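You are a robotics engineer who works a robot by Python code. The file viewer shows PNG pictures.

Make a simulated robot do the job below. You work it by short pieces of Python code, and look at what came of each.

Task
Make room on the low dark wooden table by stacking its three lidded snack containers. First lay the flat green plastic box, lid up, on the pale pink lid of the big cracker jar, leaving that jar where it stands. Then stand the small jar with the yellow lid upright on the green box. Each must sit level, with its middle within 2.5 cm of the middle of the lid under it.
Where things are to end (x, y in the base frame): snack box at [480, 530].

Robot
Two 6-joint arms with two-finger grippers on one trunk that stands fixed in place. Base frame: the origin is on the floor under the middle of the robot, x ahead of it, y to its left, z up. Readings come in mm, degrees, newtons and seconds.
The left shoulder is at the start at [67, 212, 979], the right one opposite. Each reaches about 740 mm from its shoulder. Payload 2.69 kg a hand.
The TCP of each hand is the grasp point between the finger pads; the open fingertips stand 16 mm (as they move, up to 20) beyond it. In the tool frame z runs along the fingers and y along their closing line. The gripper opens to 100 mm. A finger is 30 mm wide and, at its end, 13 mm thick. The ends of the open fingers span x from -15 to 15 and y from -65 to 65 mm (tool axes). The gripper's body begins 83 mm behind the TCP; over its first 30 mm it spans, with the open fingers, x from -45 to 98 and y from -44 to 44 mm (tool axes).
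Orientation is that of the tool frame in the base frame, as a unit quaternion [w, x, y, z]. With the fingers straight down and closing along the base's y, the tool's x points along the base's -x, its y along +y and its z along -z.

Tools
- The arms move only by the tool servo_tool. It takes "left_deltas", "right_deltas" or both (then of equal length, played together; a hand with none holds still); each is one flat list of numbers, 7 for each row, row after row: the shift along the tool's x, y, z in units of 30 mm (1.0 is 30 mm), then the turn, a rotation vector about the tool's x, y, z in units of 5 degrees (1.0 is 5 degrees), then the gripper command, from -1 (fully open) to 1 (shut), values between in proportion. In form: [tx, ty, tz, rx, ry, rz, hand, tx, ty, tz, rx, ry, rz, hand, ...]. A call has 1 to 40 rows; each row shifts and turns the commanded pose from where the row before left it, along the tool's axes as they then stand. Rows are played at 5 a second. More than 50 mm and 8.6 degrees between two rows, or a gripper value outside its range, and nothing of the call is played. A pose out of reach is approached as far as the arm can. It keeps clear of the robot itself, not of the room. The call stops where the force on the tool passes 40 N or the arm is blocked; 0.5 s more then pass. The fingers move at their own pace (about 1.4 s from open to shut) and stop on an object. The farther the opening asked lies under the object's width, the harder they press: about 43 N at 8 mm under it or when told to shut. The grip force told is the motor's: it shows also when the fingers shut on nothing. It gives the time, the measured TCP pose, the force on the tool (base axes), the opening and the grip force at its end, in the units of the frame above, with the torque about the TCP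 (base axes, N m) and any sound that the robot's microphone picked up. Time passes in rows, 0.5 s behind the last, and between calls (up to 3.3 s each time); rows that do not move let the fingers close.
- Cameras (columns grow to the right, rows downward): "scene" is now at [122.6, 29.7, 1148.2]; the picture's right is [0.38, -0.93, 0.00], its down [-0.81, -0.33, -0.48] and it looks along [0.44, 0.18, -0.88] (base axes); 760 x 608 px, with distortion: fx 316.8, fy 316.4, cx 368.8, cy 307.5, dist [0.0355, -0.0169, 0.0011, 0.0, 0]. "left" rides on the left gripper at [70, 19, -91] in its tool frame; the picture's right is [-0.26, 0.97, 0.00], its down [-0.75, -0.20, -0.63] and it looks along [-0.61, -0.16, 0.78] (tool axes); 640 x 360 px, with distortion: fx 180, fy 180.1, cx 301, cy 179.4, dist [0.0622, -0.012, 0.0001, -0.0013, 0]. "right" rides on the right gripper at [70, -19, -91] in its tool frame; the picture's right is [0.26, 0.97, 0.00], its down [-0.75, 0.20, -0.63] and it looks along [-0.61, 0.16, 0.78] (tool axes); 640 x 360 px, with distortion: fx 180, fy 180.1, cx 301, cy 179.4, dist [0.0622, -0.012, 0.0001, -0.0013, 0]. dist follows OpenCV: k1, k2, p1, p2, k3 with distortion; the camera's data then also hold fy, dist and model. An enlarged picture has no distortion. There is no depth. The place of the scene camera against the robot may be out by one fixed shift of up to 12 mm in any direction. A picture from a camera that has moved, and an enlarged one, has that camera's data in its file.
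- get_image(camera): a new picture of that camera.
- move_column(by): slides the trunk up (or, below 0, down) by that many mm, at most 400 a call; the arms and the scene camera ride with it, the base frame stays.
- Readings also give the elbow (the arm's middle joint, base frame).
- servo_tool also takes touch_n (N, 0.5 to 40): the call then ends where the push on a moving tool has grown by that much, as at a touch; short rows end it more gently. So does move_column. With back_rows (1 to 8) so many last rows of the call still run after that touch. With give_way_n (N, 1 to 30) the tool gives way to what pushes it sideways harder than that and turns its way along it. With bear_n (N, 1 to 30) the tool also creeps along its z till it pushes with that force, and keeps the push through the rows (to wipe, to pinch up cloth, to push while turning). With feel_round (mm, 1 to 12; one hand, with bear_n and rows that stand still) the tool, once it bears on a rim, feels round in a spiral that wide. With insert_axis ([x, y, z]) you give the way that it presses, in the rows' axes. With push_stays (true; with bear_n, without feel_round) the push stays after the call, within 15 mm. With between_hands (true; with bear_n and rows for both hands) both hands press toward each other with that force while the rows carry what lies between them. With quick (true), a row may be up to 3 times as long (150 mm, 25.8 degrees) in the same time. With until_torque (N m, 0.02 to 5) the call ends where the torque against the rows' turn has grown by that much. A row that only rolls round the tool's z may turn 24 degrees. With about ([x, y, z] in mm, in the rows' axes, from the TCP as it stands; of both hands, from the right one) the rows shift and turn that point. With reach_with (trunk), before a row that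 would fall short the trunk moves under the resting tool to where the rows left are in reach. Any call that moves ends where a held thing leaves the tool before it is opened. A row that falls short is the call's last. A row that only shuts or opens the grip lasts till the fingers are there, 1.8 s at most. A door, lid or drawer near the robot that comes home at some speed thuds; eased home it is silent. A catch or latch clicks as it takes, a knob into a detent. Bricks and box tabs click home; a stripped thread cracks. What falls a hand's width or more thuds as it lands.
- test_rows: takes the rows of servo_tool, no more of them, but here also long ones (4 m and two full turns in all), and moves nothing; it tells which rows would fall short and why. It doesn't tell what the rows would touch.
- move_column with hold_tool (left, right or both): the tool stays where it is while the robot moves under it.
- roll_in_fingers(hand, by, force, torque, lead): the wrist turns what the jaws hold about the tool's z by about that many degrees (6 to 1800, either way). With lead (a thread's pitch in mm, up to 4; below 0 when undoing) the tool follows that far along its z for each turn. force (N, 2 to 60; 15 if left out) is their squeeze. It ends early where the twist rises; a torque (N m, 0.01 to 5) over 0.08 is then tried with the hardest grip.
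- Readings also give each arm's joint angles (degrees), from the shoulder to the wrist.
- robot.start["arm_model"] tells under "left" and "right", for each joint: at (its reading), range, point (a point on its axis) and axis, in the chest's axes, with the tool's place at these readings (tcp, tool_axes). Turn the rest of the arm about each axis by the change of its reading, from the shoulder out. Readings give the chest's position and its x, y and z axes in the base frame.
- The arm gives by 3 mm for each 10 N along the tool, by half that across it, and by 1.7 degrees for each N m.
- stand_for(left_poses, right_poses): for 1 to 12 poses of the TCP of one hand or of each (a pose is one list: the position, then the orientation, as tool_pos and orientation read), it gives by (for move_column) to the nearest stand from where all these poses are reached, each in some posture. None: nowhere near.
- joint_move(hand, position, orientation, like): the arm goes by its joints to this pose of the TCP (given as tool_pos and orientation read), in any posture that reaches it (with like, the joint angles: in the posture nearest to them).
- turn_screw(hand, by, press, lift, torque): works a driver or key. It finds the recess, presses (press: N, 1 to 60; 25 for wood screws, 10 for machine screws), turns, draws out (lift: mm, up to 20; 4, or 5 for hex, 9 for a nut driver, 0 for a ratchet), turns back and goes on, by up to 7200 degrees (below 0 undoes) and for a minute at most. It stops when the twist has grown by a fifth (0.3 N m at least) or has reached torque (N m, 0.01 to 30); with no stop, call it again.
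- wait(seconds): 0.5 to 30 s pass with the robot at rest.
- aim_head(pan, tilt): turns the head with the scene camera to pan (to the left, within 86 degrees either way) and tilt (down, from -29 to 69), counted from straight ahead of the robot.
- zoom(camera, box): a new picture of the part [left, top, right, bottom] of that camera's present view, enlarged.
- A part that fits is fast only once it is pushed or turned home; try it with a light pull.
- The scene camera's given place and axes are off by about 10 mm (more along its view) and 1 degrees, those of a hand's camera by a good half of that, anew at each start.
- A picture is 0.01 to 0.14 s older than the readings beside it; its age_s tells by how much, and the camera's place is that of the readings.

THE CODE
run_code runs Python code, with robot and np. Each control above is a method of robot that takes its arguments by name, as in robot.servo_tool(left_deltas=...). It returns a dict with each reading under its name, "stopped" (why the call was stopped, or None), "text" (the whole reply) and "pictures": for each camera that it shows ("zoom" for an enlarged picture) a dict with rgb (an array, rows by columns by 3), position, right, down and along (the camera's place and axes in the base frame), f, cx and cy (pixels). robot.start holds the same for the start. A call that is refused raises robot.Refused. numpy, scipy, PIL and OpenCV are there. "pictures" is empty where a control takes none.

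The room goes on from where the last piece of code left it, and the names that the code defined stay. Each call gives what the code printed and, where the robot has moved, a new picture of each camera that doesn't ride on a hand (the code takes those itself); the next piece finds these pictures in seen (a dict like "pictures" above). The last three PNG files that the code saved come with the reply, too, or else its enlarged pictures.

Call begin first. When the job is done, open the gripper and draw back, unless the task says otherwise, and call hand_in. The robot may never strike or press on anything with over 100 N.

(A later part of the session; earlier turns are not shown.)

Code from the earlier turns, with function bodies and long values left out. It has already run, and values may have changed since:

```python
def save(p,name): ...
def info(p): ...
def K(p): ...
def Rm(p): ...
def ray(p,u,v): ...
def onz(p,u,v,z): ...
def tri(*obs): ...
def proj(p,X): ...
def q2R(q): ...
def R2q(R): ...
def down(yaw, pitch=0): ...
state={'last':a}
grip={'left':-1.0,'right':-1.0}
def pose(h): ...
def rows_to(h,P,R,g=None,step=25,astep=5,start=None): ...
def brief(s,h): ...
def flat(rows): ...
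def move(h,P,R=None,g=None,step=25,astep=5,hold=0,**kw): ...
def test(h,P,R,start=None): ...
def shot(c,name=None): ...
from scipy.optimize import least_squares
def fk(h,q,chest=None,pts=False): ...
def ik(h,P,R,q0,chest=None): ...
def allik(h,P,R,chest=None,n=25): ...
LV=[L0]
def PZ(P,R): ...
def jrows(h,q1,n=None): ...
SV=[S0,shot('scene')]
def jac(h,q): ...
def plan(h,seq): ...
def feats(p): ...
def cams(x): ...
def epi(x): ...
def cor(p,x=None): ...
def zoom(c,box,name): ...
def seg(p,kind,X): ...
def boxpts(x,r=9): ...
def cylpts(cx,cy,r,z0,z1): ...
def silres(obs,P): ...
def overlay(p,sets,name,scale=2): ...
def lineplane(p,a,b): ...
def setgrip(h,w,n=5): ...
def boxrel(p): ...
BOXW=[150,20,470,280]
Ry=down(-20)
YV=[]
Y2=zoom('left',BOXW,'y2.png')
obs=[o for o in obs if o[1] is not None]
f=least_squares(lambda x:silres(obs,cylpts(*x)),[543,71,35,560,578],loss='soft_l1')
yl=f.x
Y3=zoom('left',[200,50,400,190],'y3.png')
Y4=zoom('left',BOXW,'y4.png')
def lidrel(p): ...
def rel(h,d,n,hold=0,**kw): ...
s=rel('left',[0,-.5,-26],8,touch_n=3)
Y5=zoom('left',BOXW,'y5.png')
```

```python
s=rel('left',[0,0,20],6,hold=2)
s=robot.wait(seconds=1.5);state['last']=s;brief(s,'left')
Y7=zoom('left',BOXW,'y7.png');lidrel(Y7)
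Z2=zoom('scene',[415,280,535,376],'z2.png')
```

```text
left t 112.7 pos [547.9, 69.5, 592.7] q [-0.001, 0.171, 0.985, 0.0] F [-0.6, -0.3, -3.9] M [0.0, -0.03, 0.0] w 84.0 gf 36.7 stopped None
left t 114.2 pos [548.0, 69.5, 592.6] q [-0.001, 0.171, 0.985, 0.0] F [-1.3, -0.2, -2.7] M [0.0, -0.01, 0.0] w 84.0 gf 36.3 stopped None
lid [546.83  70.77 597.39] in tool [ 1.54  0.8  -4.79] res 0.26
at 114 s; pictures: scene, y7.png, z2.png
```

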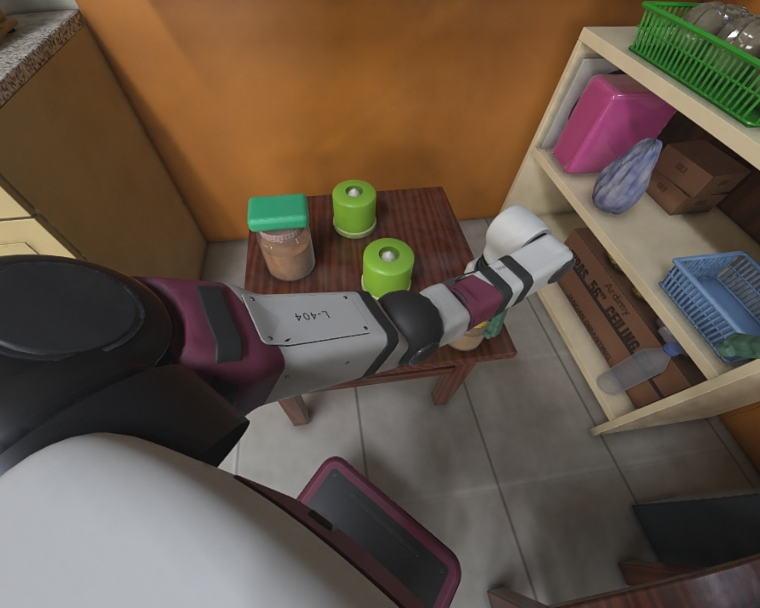

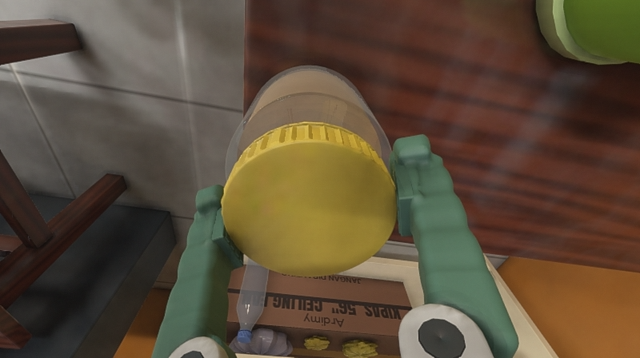

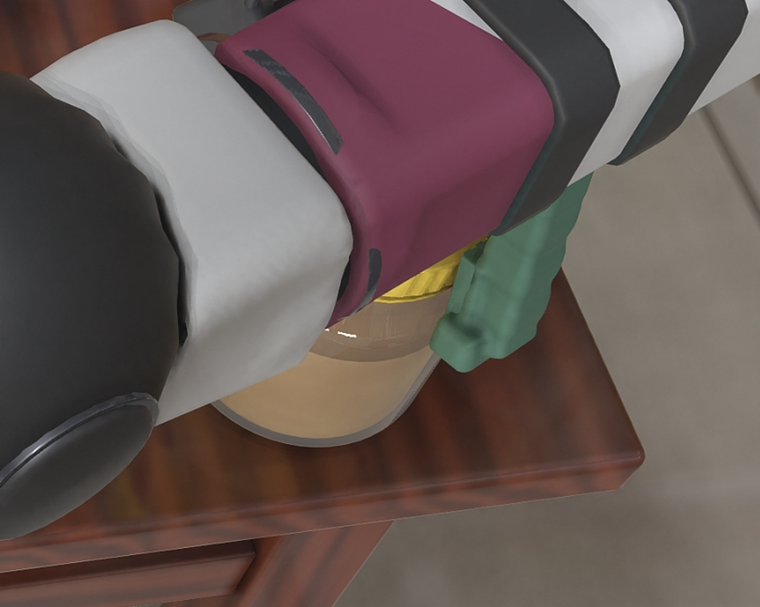

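```python
print(state['last']['chest position'])
q=np.array(state['last']['left_joint angles'])
for P,c,R in [([548,69,790],1152,Ry),([520,150,785],1152,Ry),([505,230,785],1152,Ry),([495,310,785],1152,Ry),([480,390,785],1152,Ry),([465,460,785],1152,Ry),([465,460,785],1085,Ry),([480,536,785],1085,Ry),([480,536,755],1085,Ry),([480,536,755],1070,Ry),([480,536,800],1070,Ry)]:
    q,e=ik('left',np.array(P,float),R,q,np.array([0,0,c]));print(P,c,np.round(q),round(e,1))
```

```text
[0.0, -0.4, 954.5]
[548, 69, 790] 1152 [ 55. -12.   0.  43.  -0. -94.   4.] 0.0
[520, 150, 785] 1152 [  42.   -6.    0.   66.   -0. -106.   -5.] 0.0
[505, 230, 785] 1152 [  36.    4.    0.   76.    7. -110.  -10.] 0.0
[495, 310, 785] 1152 [  33.   16.    0.   78.   17. -110.  -13.] 0.0
[480, 390, 785] 1152 [  30.   28.    0.   76.   27. -106.  -18.] 0.0
[465, 460, 785] 1152 [  29.   37.    0.   68.   35. -100.  -24.] 0.0
[465, 460, 785] 1085 [  31.   43.    0.   79.   42. -111.  -18.] 0.0
[480, 536, 785] 1085 [ 45.  46.   0.  44.  36. -98. -39.] 0.0
[480, 536, 755] 1085 [ 47.  44.   0.  34.  34. -91. -42.] 0.0
[480, 536, 755] 1070 [ 45.  45.   0.  40.  35. -95. -40.] 0.0
[480, 536, 800] 1070 [  45.   48.    0.   49.   38. -103.  -37.] 0.0
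at 114 s; pictures: none, as the robot has not moved
```

```python
s=move('left',[535,100,596],Ry,step=8)
s=robot.move_column(by=192);state['last']=s;brief(s,'left');print(s['chest position'])
rows=[];cur=pose('left')
for P in ([520,160,785],[505,240,785],[490,330,785],[470,410,785],[455,440,785]):
    rows+=rows_to('left',P,Ry,None,14,5,cur);cur=(np.array(P,float),Ry)
t=robot.test_rows(left_deltas=flat(rows));print(len(rows),t['text'])
if 'every row' in t['text']:
    s=robot.servo_tool(left_deltas=flat(rows));state['last']=s;brief(s,'left');print(s['left_joint angles'],s['chest position'])
Y8=zoom('left',BOXW,'y8.png');lidrel(Y8);L8=shot('left','l.png')
```

```text
left t 115.7 pos [535.4, 100.6, 595.6] q [0.001, 0.175, 0.984, -0.002] F [-0.1, 0.0, -2.6] M [-0.04, 0.0, -0.01] w 84.0 gf 36.1 stopped None
left t 118.6 pos [535.6, 99.0, 788.3] q [0.0, 0.175, 0.984, -0.002] F [0.1, 0.6, -2.5] M [-0.03, -0.02, 0.01] w 84.0 gf 36.7 stopped None
[1.8, 0.0, 1142.1]
27 every row is in reach
left t 124.5 pos [454.3, 439.9, 787.2] q [0.002, 0.172, 0.985, 0.003] F [0.0, 0.1, -2.4] M [0.02, -0.05, -0.03] w 84.0 gf 36.6 stopped None
[25.4, 36.4, 0.0, 79.7, 35.4, -105.6, -18.5] [0.2, 1.0, 1141.8]
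lid [454.03 442.12 791.17] in tool [ 1.    2.03 -3.96] res 0.22
at 125 s; pictures: scene, y8.png, l.png
```

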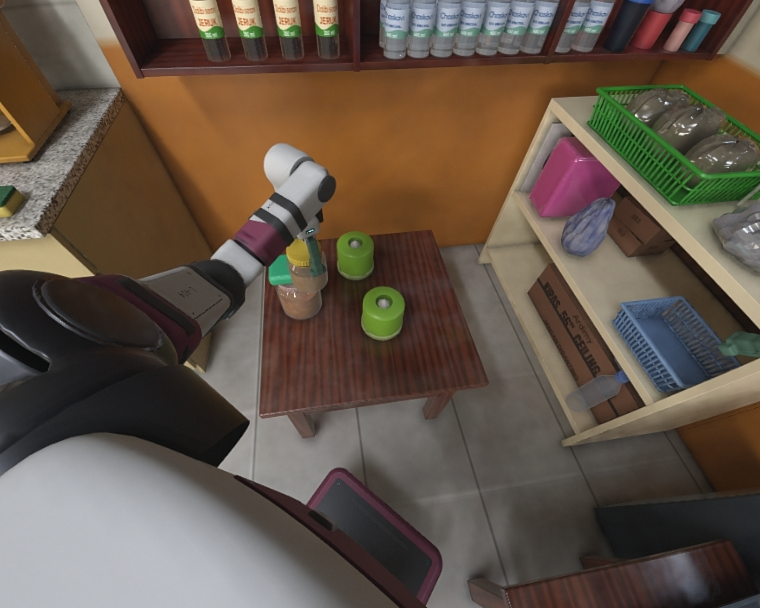

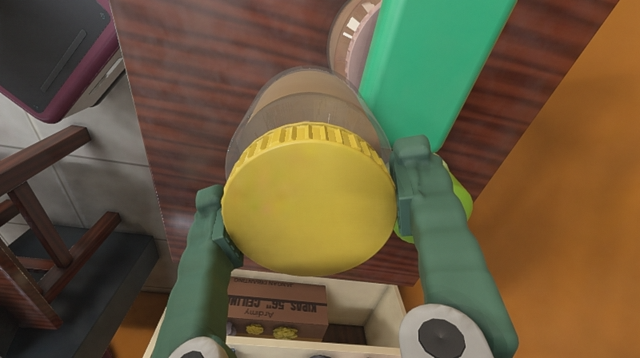

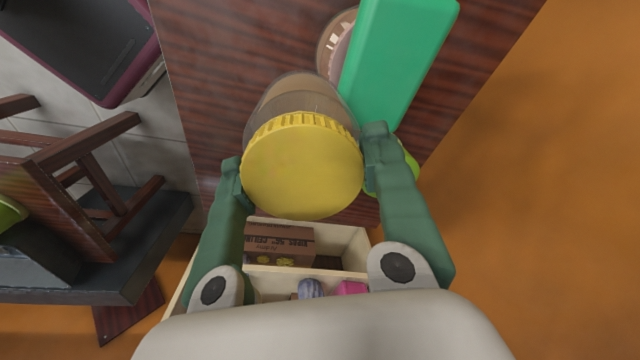

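```python
s=move('left',[465,475,790],Ry,step=10)
s=robot.move_column(by=-65,hold_tool='left');state['last']=s;brief(s,'left');print(s['chest position'],s['left_joint angles'])
s=move('left',[480,536,785],Ry,step=8,hold=3,touch_n=4);print(s['left_joint angles'])
Y9=zoom('left',BOXW,'y9.png');lidrel(Y9)
overlay(Y9,[(boxpts([480.4,536.6,-44.5,123.2,84.8,616,654]),(255,0,0),True)],'o.png')
Z3=zoom('scene',[225,170,365,320],'z3.png')
```

```text
left t 125.9 pos [466.5, 475.9, 790.2] q [-0.002, 0.174, 0.985, 0.0] F [0.3, -0.1, -2.4] M [0.02, -0.02, -0.02] w 83.6 gf 36.3 stopped None
left t 127.5 pos [465.5, 475.4, 790.5] q [-0.001, 0.174, 0.985, 0.0] F [-0.2, 0.6, -2.5] M [0.01, -0.03, 0.01] w 83.6 gf 36.3 stopped None
[0.3, 0.6, 1078.3] [31.9, 45.1, 0.0, 76.9, 43.4, -111.2, -20.1]
left t 131.6 pos [479.7, 534.7, 784.4] q [-0.002, 0.174, 0.985, 0.0] F [-0.5, 0.0, -2.4] M [-0.03, -0.03, 0.0] w 83.6 gf 36.0 stopped None
[43.7, 46.6, 0.0, 47.2, 37.3, -100.1, -37.5]
lid [478.67 537.36 789.06] in tool [ 1.9   2.14 -4.66] res 0.24
at 132 s; pictures: scene, y9.png, o.png, z3.png
```

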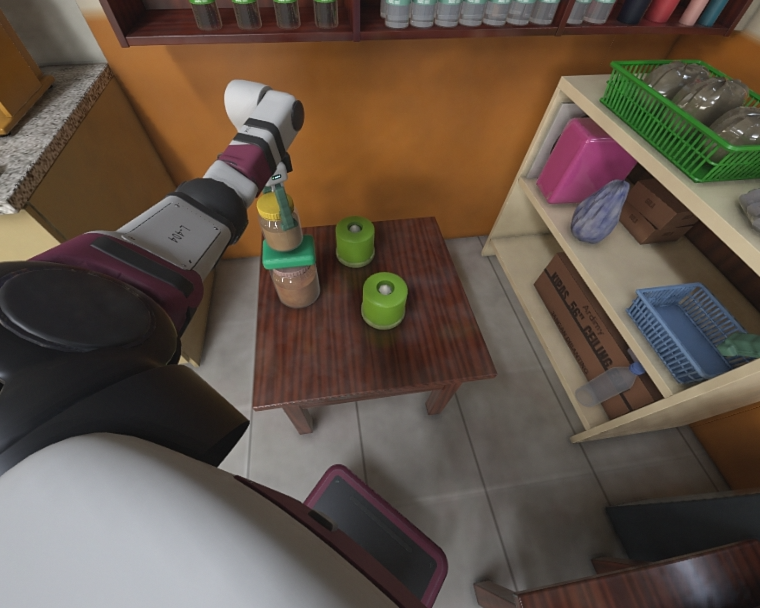

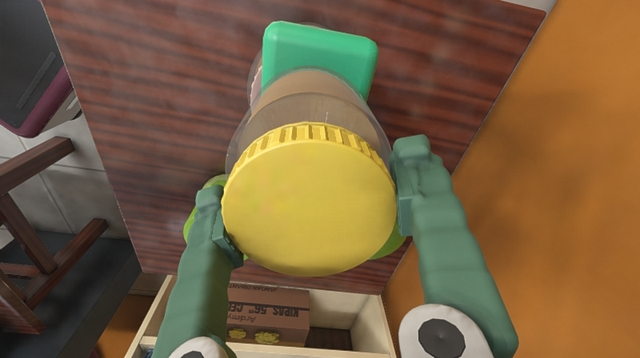

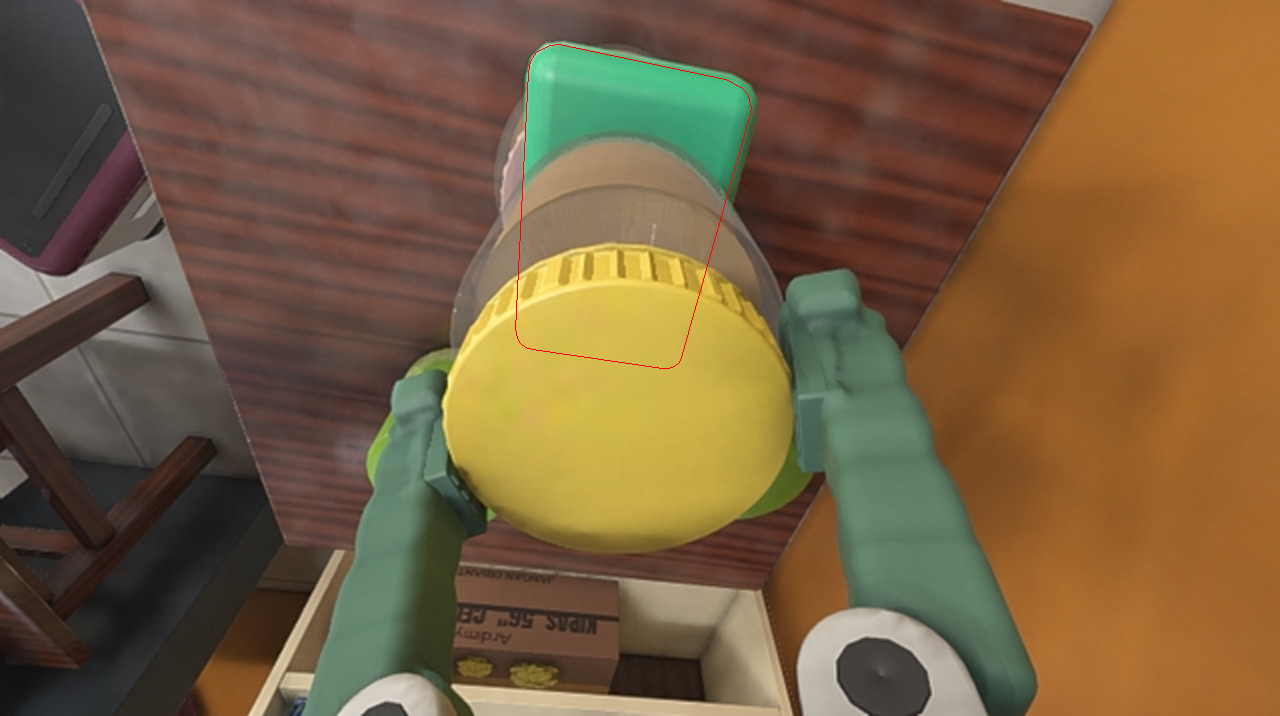

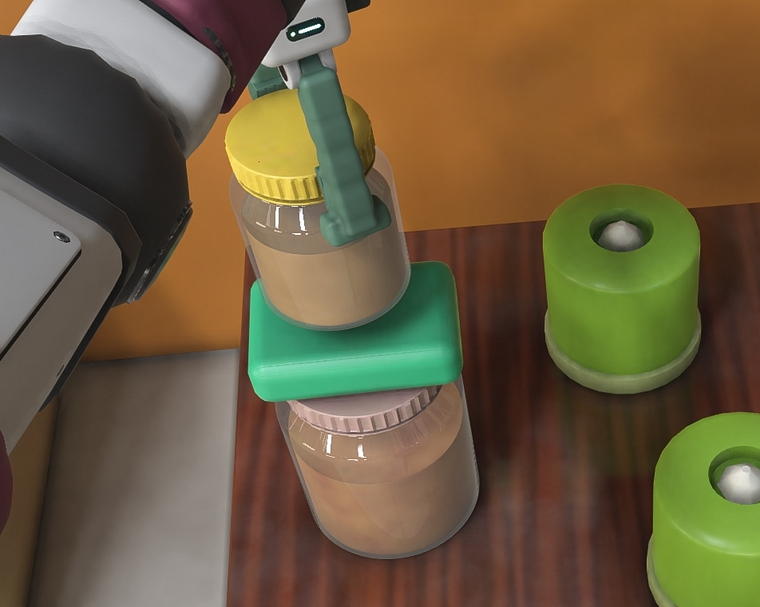

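```python
s=rel('left',[1.5,0,-14],4,touch_n=3)
if not s['stopped']: s=rel('left',[0,0,-21],16,touch_n=3.5)
s=robot.wait(seconds=0.8);state['last']=s;brief(s,'left')
Y10=zoom('left',BOXW,'y10.png');lidrel(Y10)
Z3=zoom('scene',[225,170,365,320],'z3.png')
```

```text
left t 132.7 pos [480.5, 535.5, 770.3] q [-0.002, 0.174, 0.985, 0.0] F [-0.2, 0.3, -2.5] M [-0.02, -0.01, 0.0] w 83.6 gf 36.1 stopped None
left t 135.8 pos [481.1, 534.7, 759.1] q [-0.001, 0.174, 0.985, -0.001] F [0.0, -0.9, -2.0] M [-0.06, -0.04, 0.01] w 83.6 gf 36.7 stopped stopped in row 13 (left hand): the force on the tool changed by as much as was asked; the commanded pose now lies on the row's line, as far along as the tool got
left t 136.6 pos [481.1, 534.8, 759.1] q [-0.001, 0.174, 0.985, -0.001] F [0.0, -1.0, -1.4] M [-0.02, 0.0, 0.01] w 83.6 gf 36.1 stopped None
lid [480.29 537.28 761.79] in tool [ 1.62  2.04 -2.69] res 0.26
at 137 s; pictures: scene, y10.png, z3.png
```

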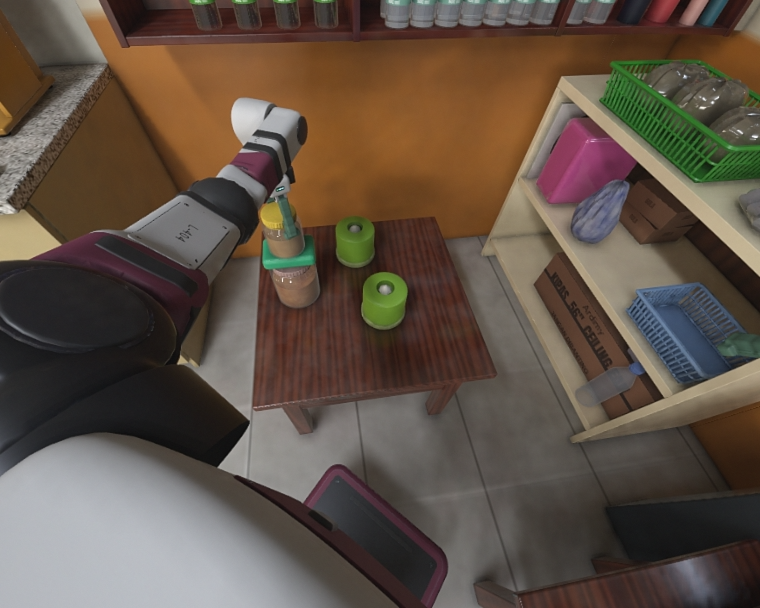

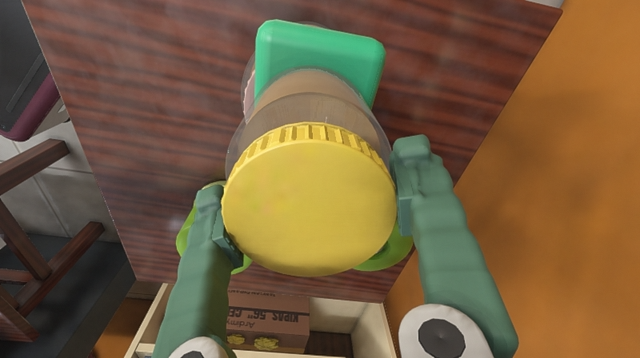

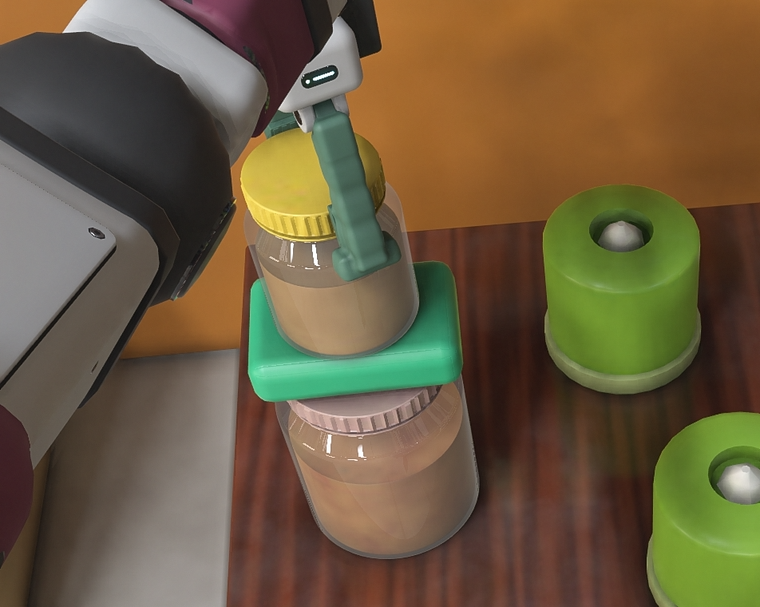

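```python
s=rel('left',[0,0,-.5],1,hold=3)
for w in (88,100): setgrip('left',w,4)
Y11=zoom('left',BOXW,'y11.png');lidrel(Y11)
s=rel('left',[0,0,55],11,hold=2,touch_n=4)
Y12=zoom('left',BOXW,'y12.png')
Z3=zoom('scene',[225,170,365,320],'z3.png')
```

```text
left t 137.4 pos [480.4, 536.7, 757.4] q [0.002, 0.176, 0.984, -0.001] F [-0.5, -0.1, -0.3] M [-0.09, -0.01, -0.02] w 83.6 gf 35.6 stopped None
left t 138.6 pos [480.2, 537.0, 756.9] q [0.001, 0.175, 0.985, -0.001] F [0.9, 0.5, 0.1] M [0.01, -0.02, -0.02] w 87.6 gf 0.0 stopped None
left t 140.0 pos [481.4, 535.3, 756.4] q [0.001, 0.175, 0.985, -0.001] F [0.0, 0.2, 0.0] M [-0.01, -0.03, -0.03] w 99.5 gf 0.1 stopped None
lid [479.22 538.18 762.94] in tool [ 3.03  1.94 -6.55] res 0.21
left t 143.0 pos [481.2, 534.7, 813.3] q [0.001, 0.175, 0.985, -0.001] F [0.3, 0.5, 0.7] M [0.01, 0.03, 0.01] w 99.5 gf 0.2 stopped None
at 143 s; pictures: scene, y11.png, y12.png, z3.png
```

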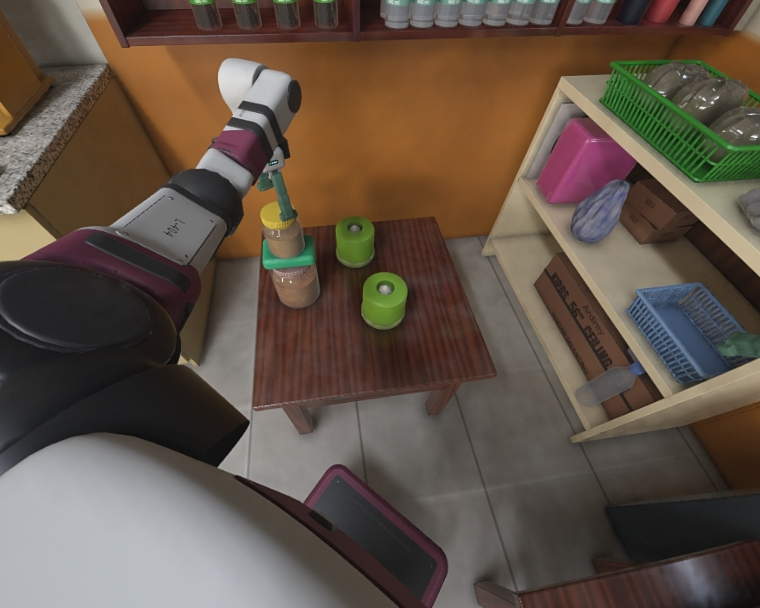

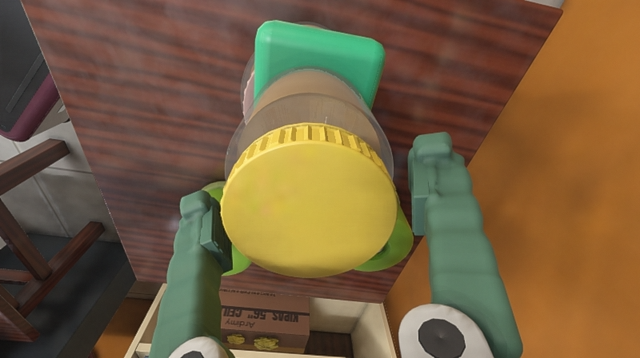

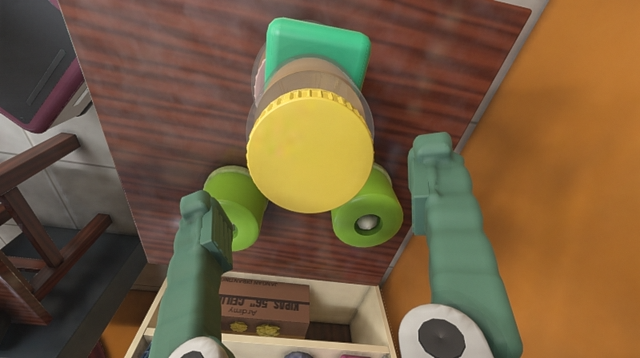

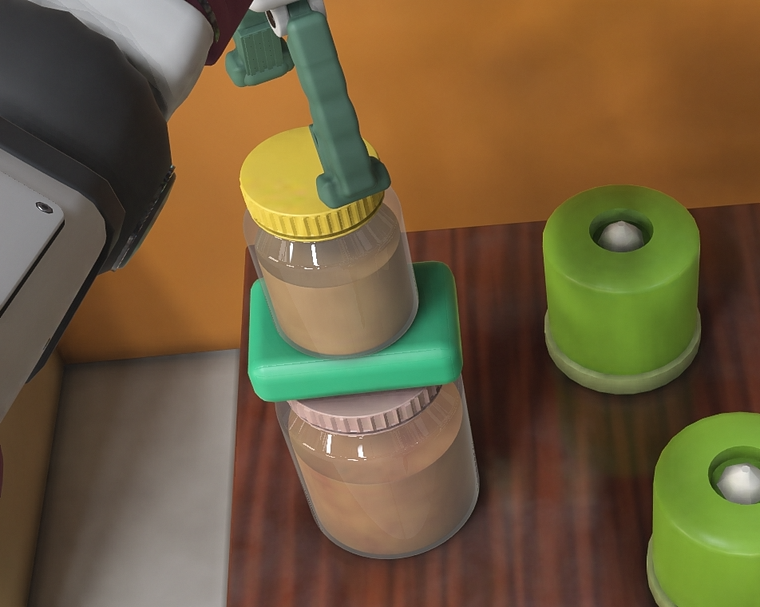

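```python
s=robot.move_column(by=70);state['last']=s;brief(s,'left')
seq=[([460,430,860],down(0,15)),([400,320,800],down(40,20)),([350,290,760],down(55,15))]
plan('left',seq)
rows=[];cur=pose('left')
for P,R in seq: rows+=rows_to('left',P,R,None,20,5,cur);cur=(np.array(P,float),R)
t=robot.test_rows(left_deltas=flat(rows));print(len(rows),t['text'])
```

```text
left t 144.4 pos [480.7, 536.1, 882.3] q [0.001, 0.175, 0.985, -0.001] F [0.4, 0.4, -0.4] M [-0.03, -0.01, 0.03] w 99.5 gf 0.0 stopped None
[460, 430, 860] [  17.   47.    0.  104.   48. -101.   15.] elbow [175. 417. 970.]
[400, 320, 800] [   8.    5.    0.  117.   -9. -110.   38.] elbow [142. 236. 867.]
[350, 290, 760] [   2.   -5.    0.  116.  -19. -108.   48.] elbow [107. 186. 861.]
19 every row is in reach
at 144 s; pictures: scene
```

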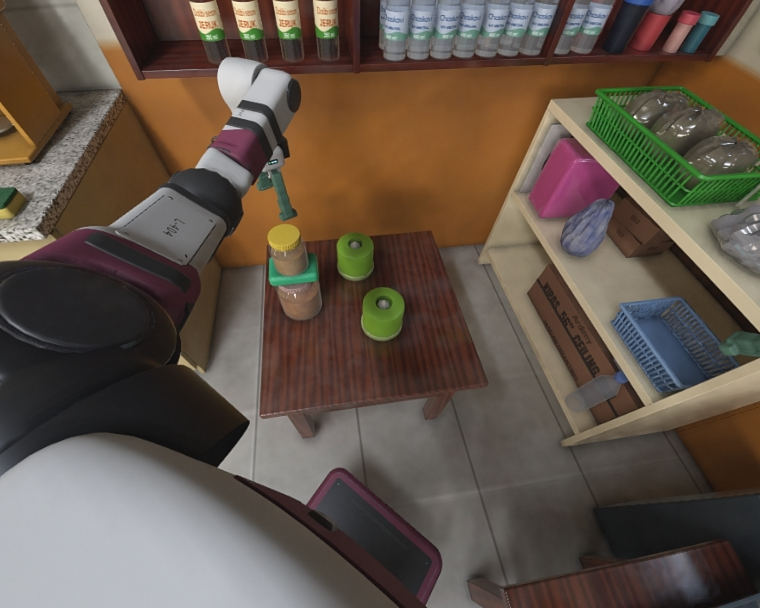

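```python
for P,R in seq[:2]:
    s=move('left',P,R,step=20,hold=2)
    if s['stopped']:break
s=robot.wait(seconds=3);state['last']=s
Lf=shot('left');u=proj(Lf,[480,537,630])[0];print(u)
Lz=zoom('left',[int(u[0]-170),max(0,int(u[1]-90)),int(u[0]+170),min(360,int(u[1]+110))],'lz.png')
overlay(Lz,[(boxpts([480,537,-44.5,123.2,84.8,616,654]),(255,0,0),True),(cylpts(480,537,38,748,763),(0,0,255),True),(cylpts(480,537,53,600,615),(0,255,255),True)],'o.png')
Z4=zoom('scene',[235,205,425,357],'z4.png')
print('holders before/after (scene rays on z=580):')
g=shot('scene')
print(onz(SV[1],387,262,580),onz(g,384,303,580));print(onz(SV[1],354,199,580),onz(g,355,244,580))
```

```text
left t 146.6 pos [459.2, 429.3, 858.4] q [0.13, 0.0, 0.992, 0.003] F [0.0, -0.5, 0.5] M [0.02, -0.02, 0.01] w 99.5 gf 0.1 stopped None
left t 149.1 pos [400.3, 318.9, 802.1] q [0.163, -0.335, 0.926, 0.057] F [0.6, 0.7, 0.4] M [0.01, 0.0, -0.01] w 99.5 gf 0.0 stopped None
[375.95 143.09]
holders before/after (scene rays on z=580):
[591.28 322.89 580.  ] [587.07 323.22 580.  ]
[745.04 537.7  580.  ] [734.14 536.59 580.  ]
at 152 s; pictures: scene, lz.png, o.png, z4.png
```

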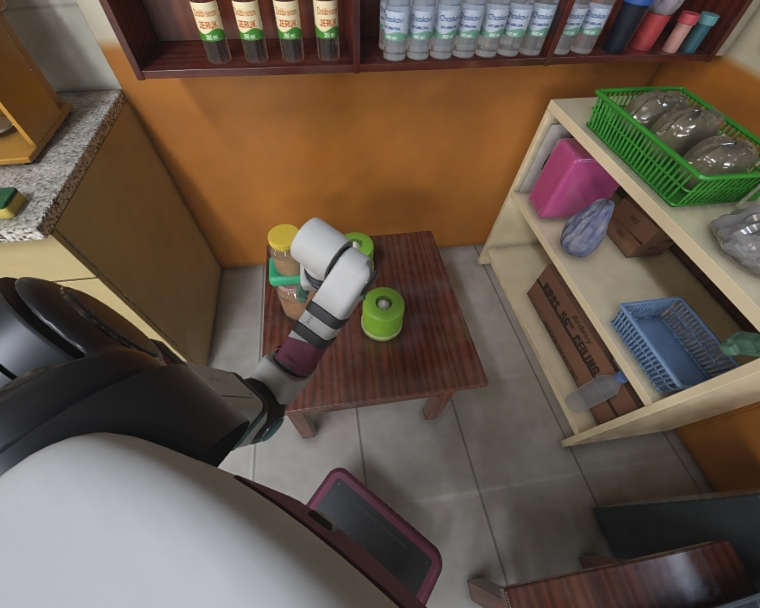

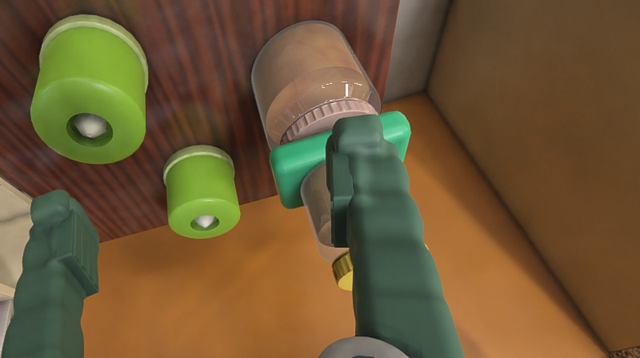

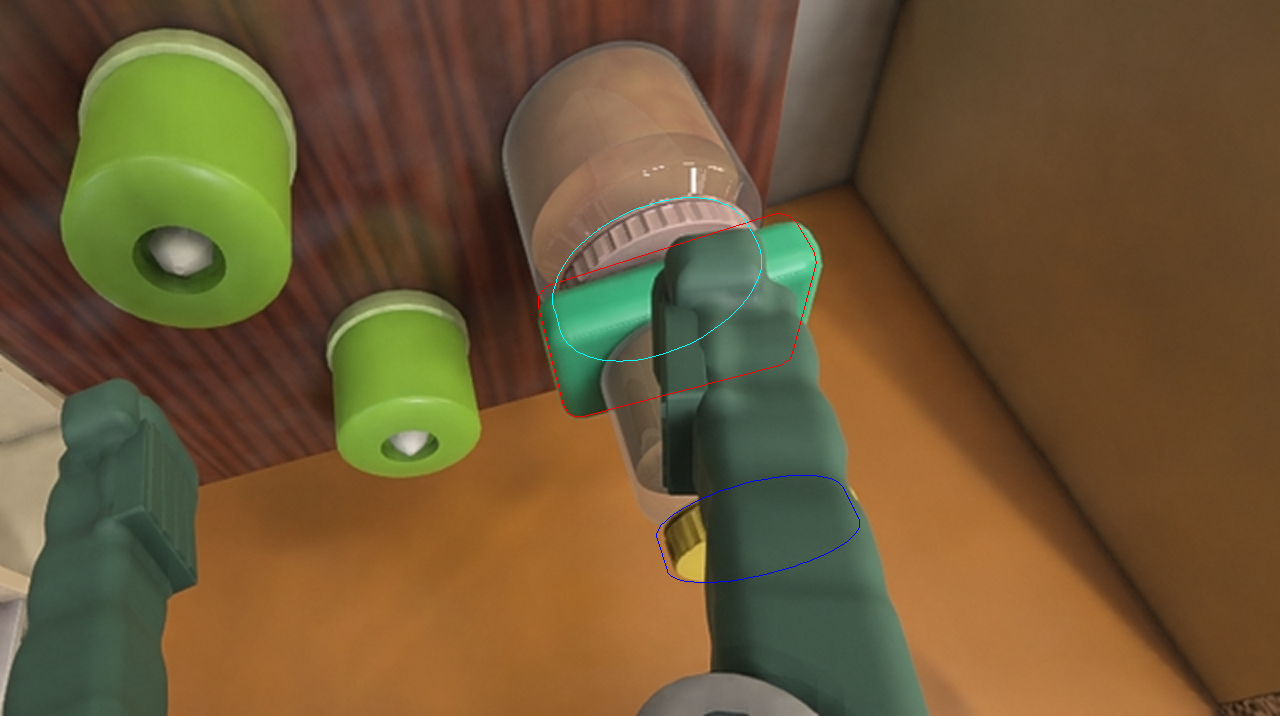

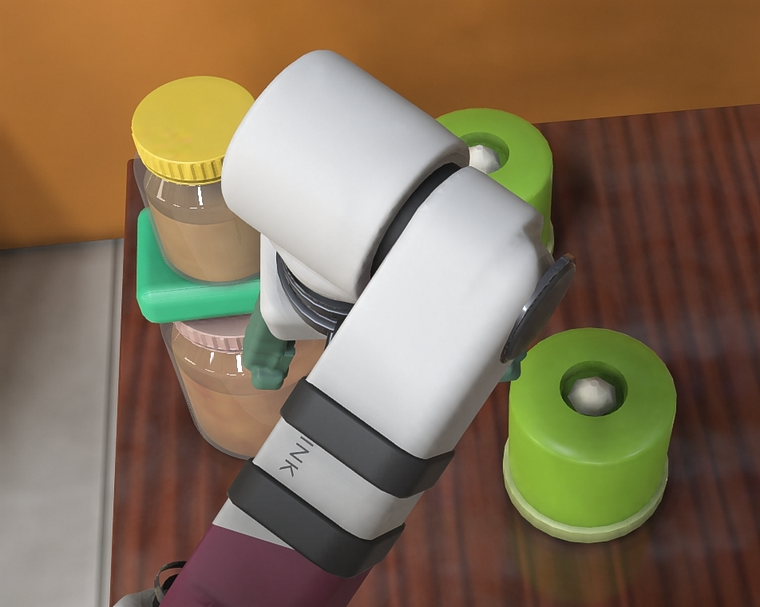

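```python
P,R=[440,190,800],down(10,20)
rows=rows_to('left',P,R,None,20,5);t=robot.test_rows(left_deltas=flat(rows));print(t['text'])
if 'every row' in t['text']: s=move('left',P,R,step=20,hold=2)
s=robot.wait(seconds=2);state['last']=s
Z5=zoom('scene',[220,205,390,341],'z5.png')
```

```text
left hand would fall short: row 5, 6, 7 (row 5: the arm would meet the robot's body; short by 7.0 mm and 2.0 degrees; no clear posture reaches the last pose from here; it does with the tool turned by [-14.0, -2.0, -5.0] degrees about the base axes; with reach_with the robot looks for a place from which the rows are in reach)
at 154 s; pictures: scene, z5.png
```

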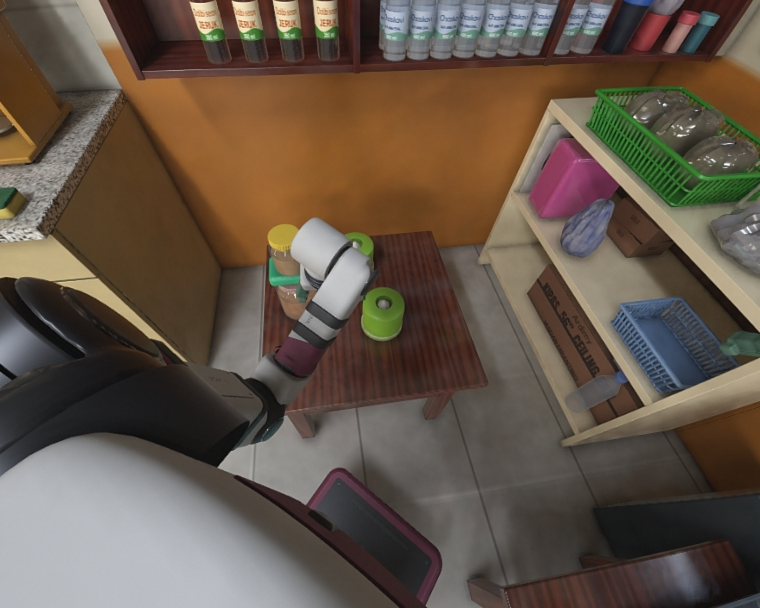

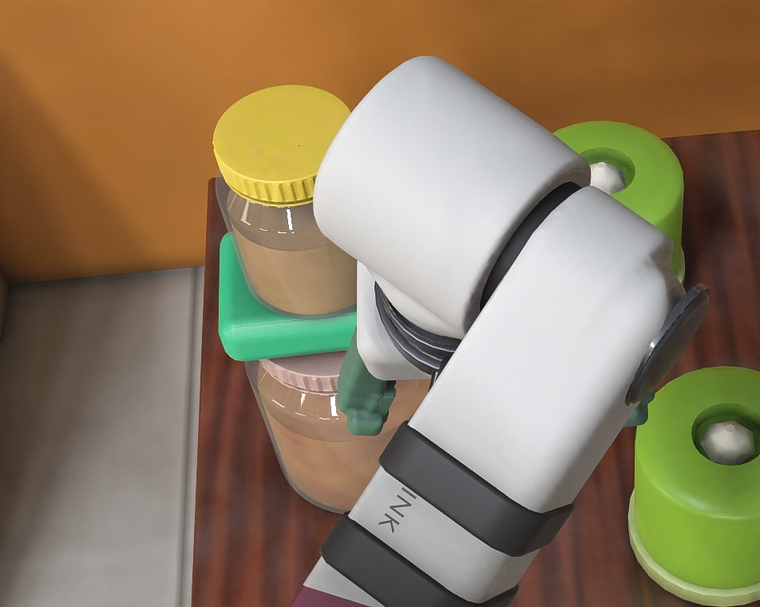

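```python
P,R=[530,200,800],down(10,10)
rows=rows_to('left',P,R,None,20,5);t=robot.test_rows(left_deltas=flat(rows));print(t['text'])
if 'every row' in t['text']: s=move('left',P,R,step=20,hold=2)
s=robot.wait(seconds=2);state['last']=s
Z5=zoom('scene',[220,205,390,341],'z5.png')
```

```text
every row is in reach
left t 156.8 pos [530.6, 201.5, 798.5] q [0.086, -0.09, 0.992, 0.008] F [-0.8, 0.1, 0.5] M [0.04, 0.02, 0.01] w 99.5 gf 0.2 stopped None
at 159 s; pictures: scene, z5.png
```

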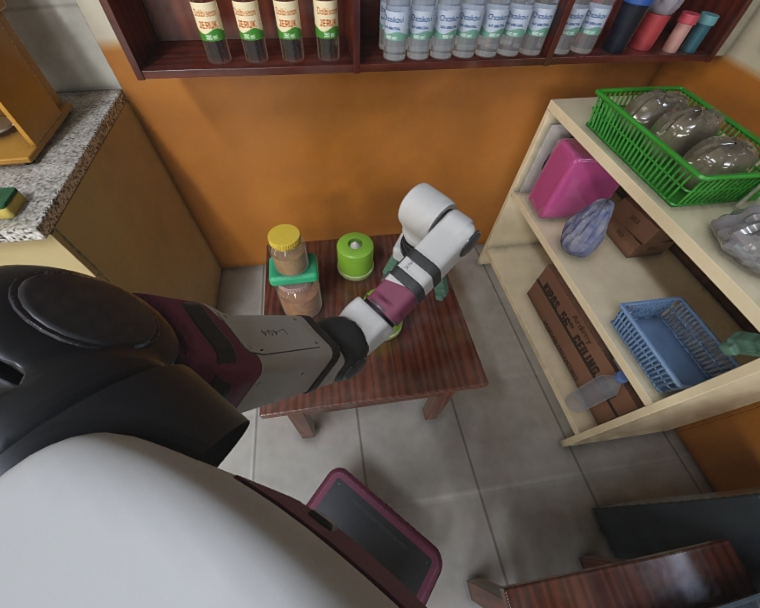

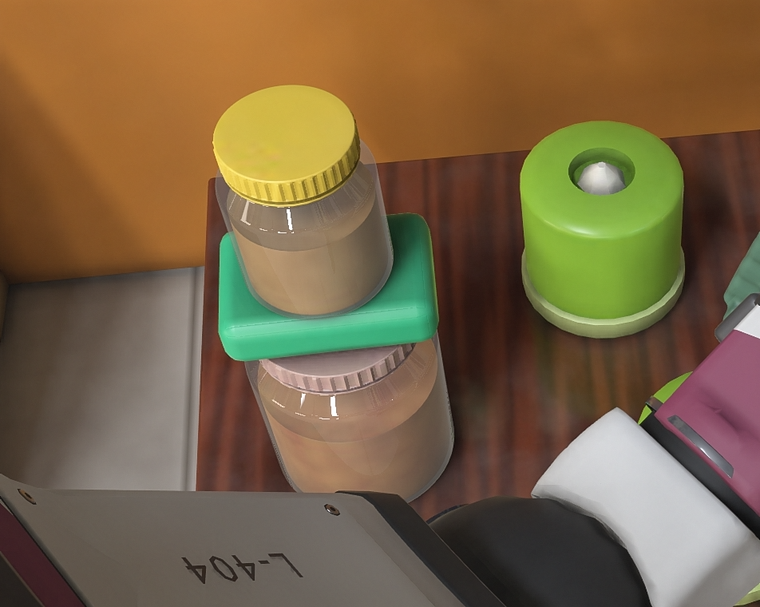

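Request:
hand_in()

```text
Handed in.
```

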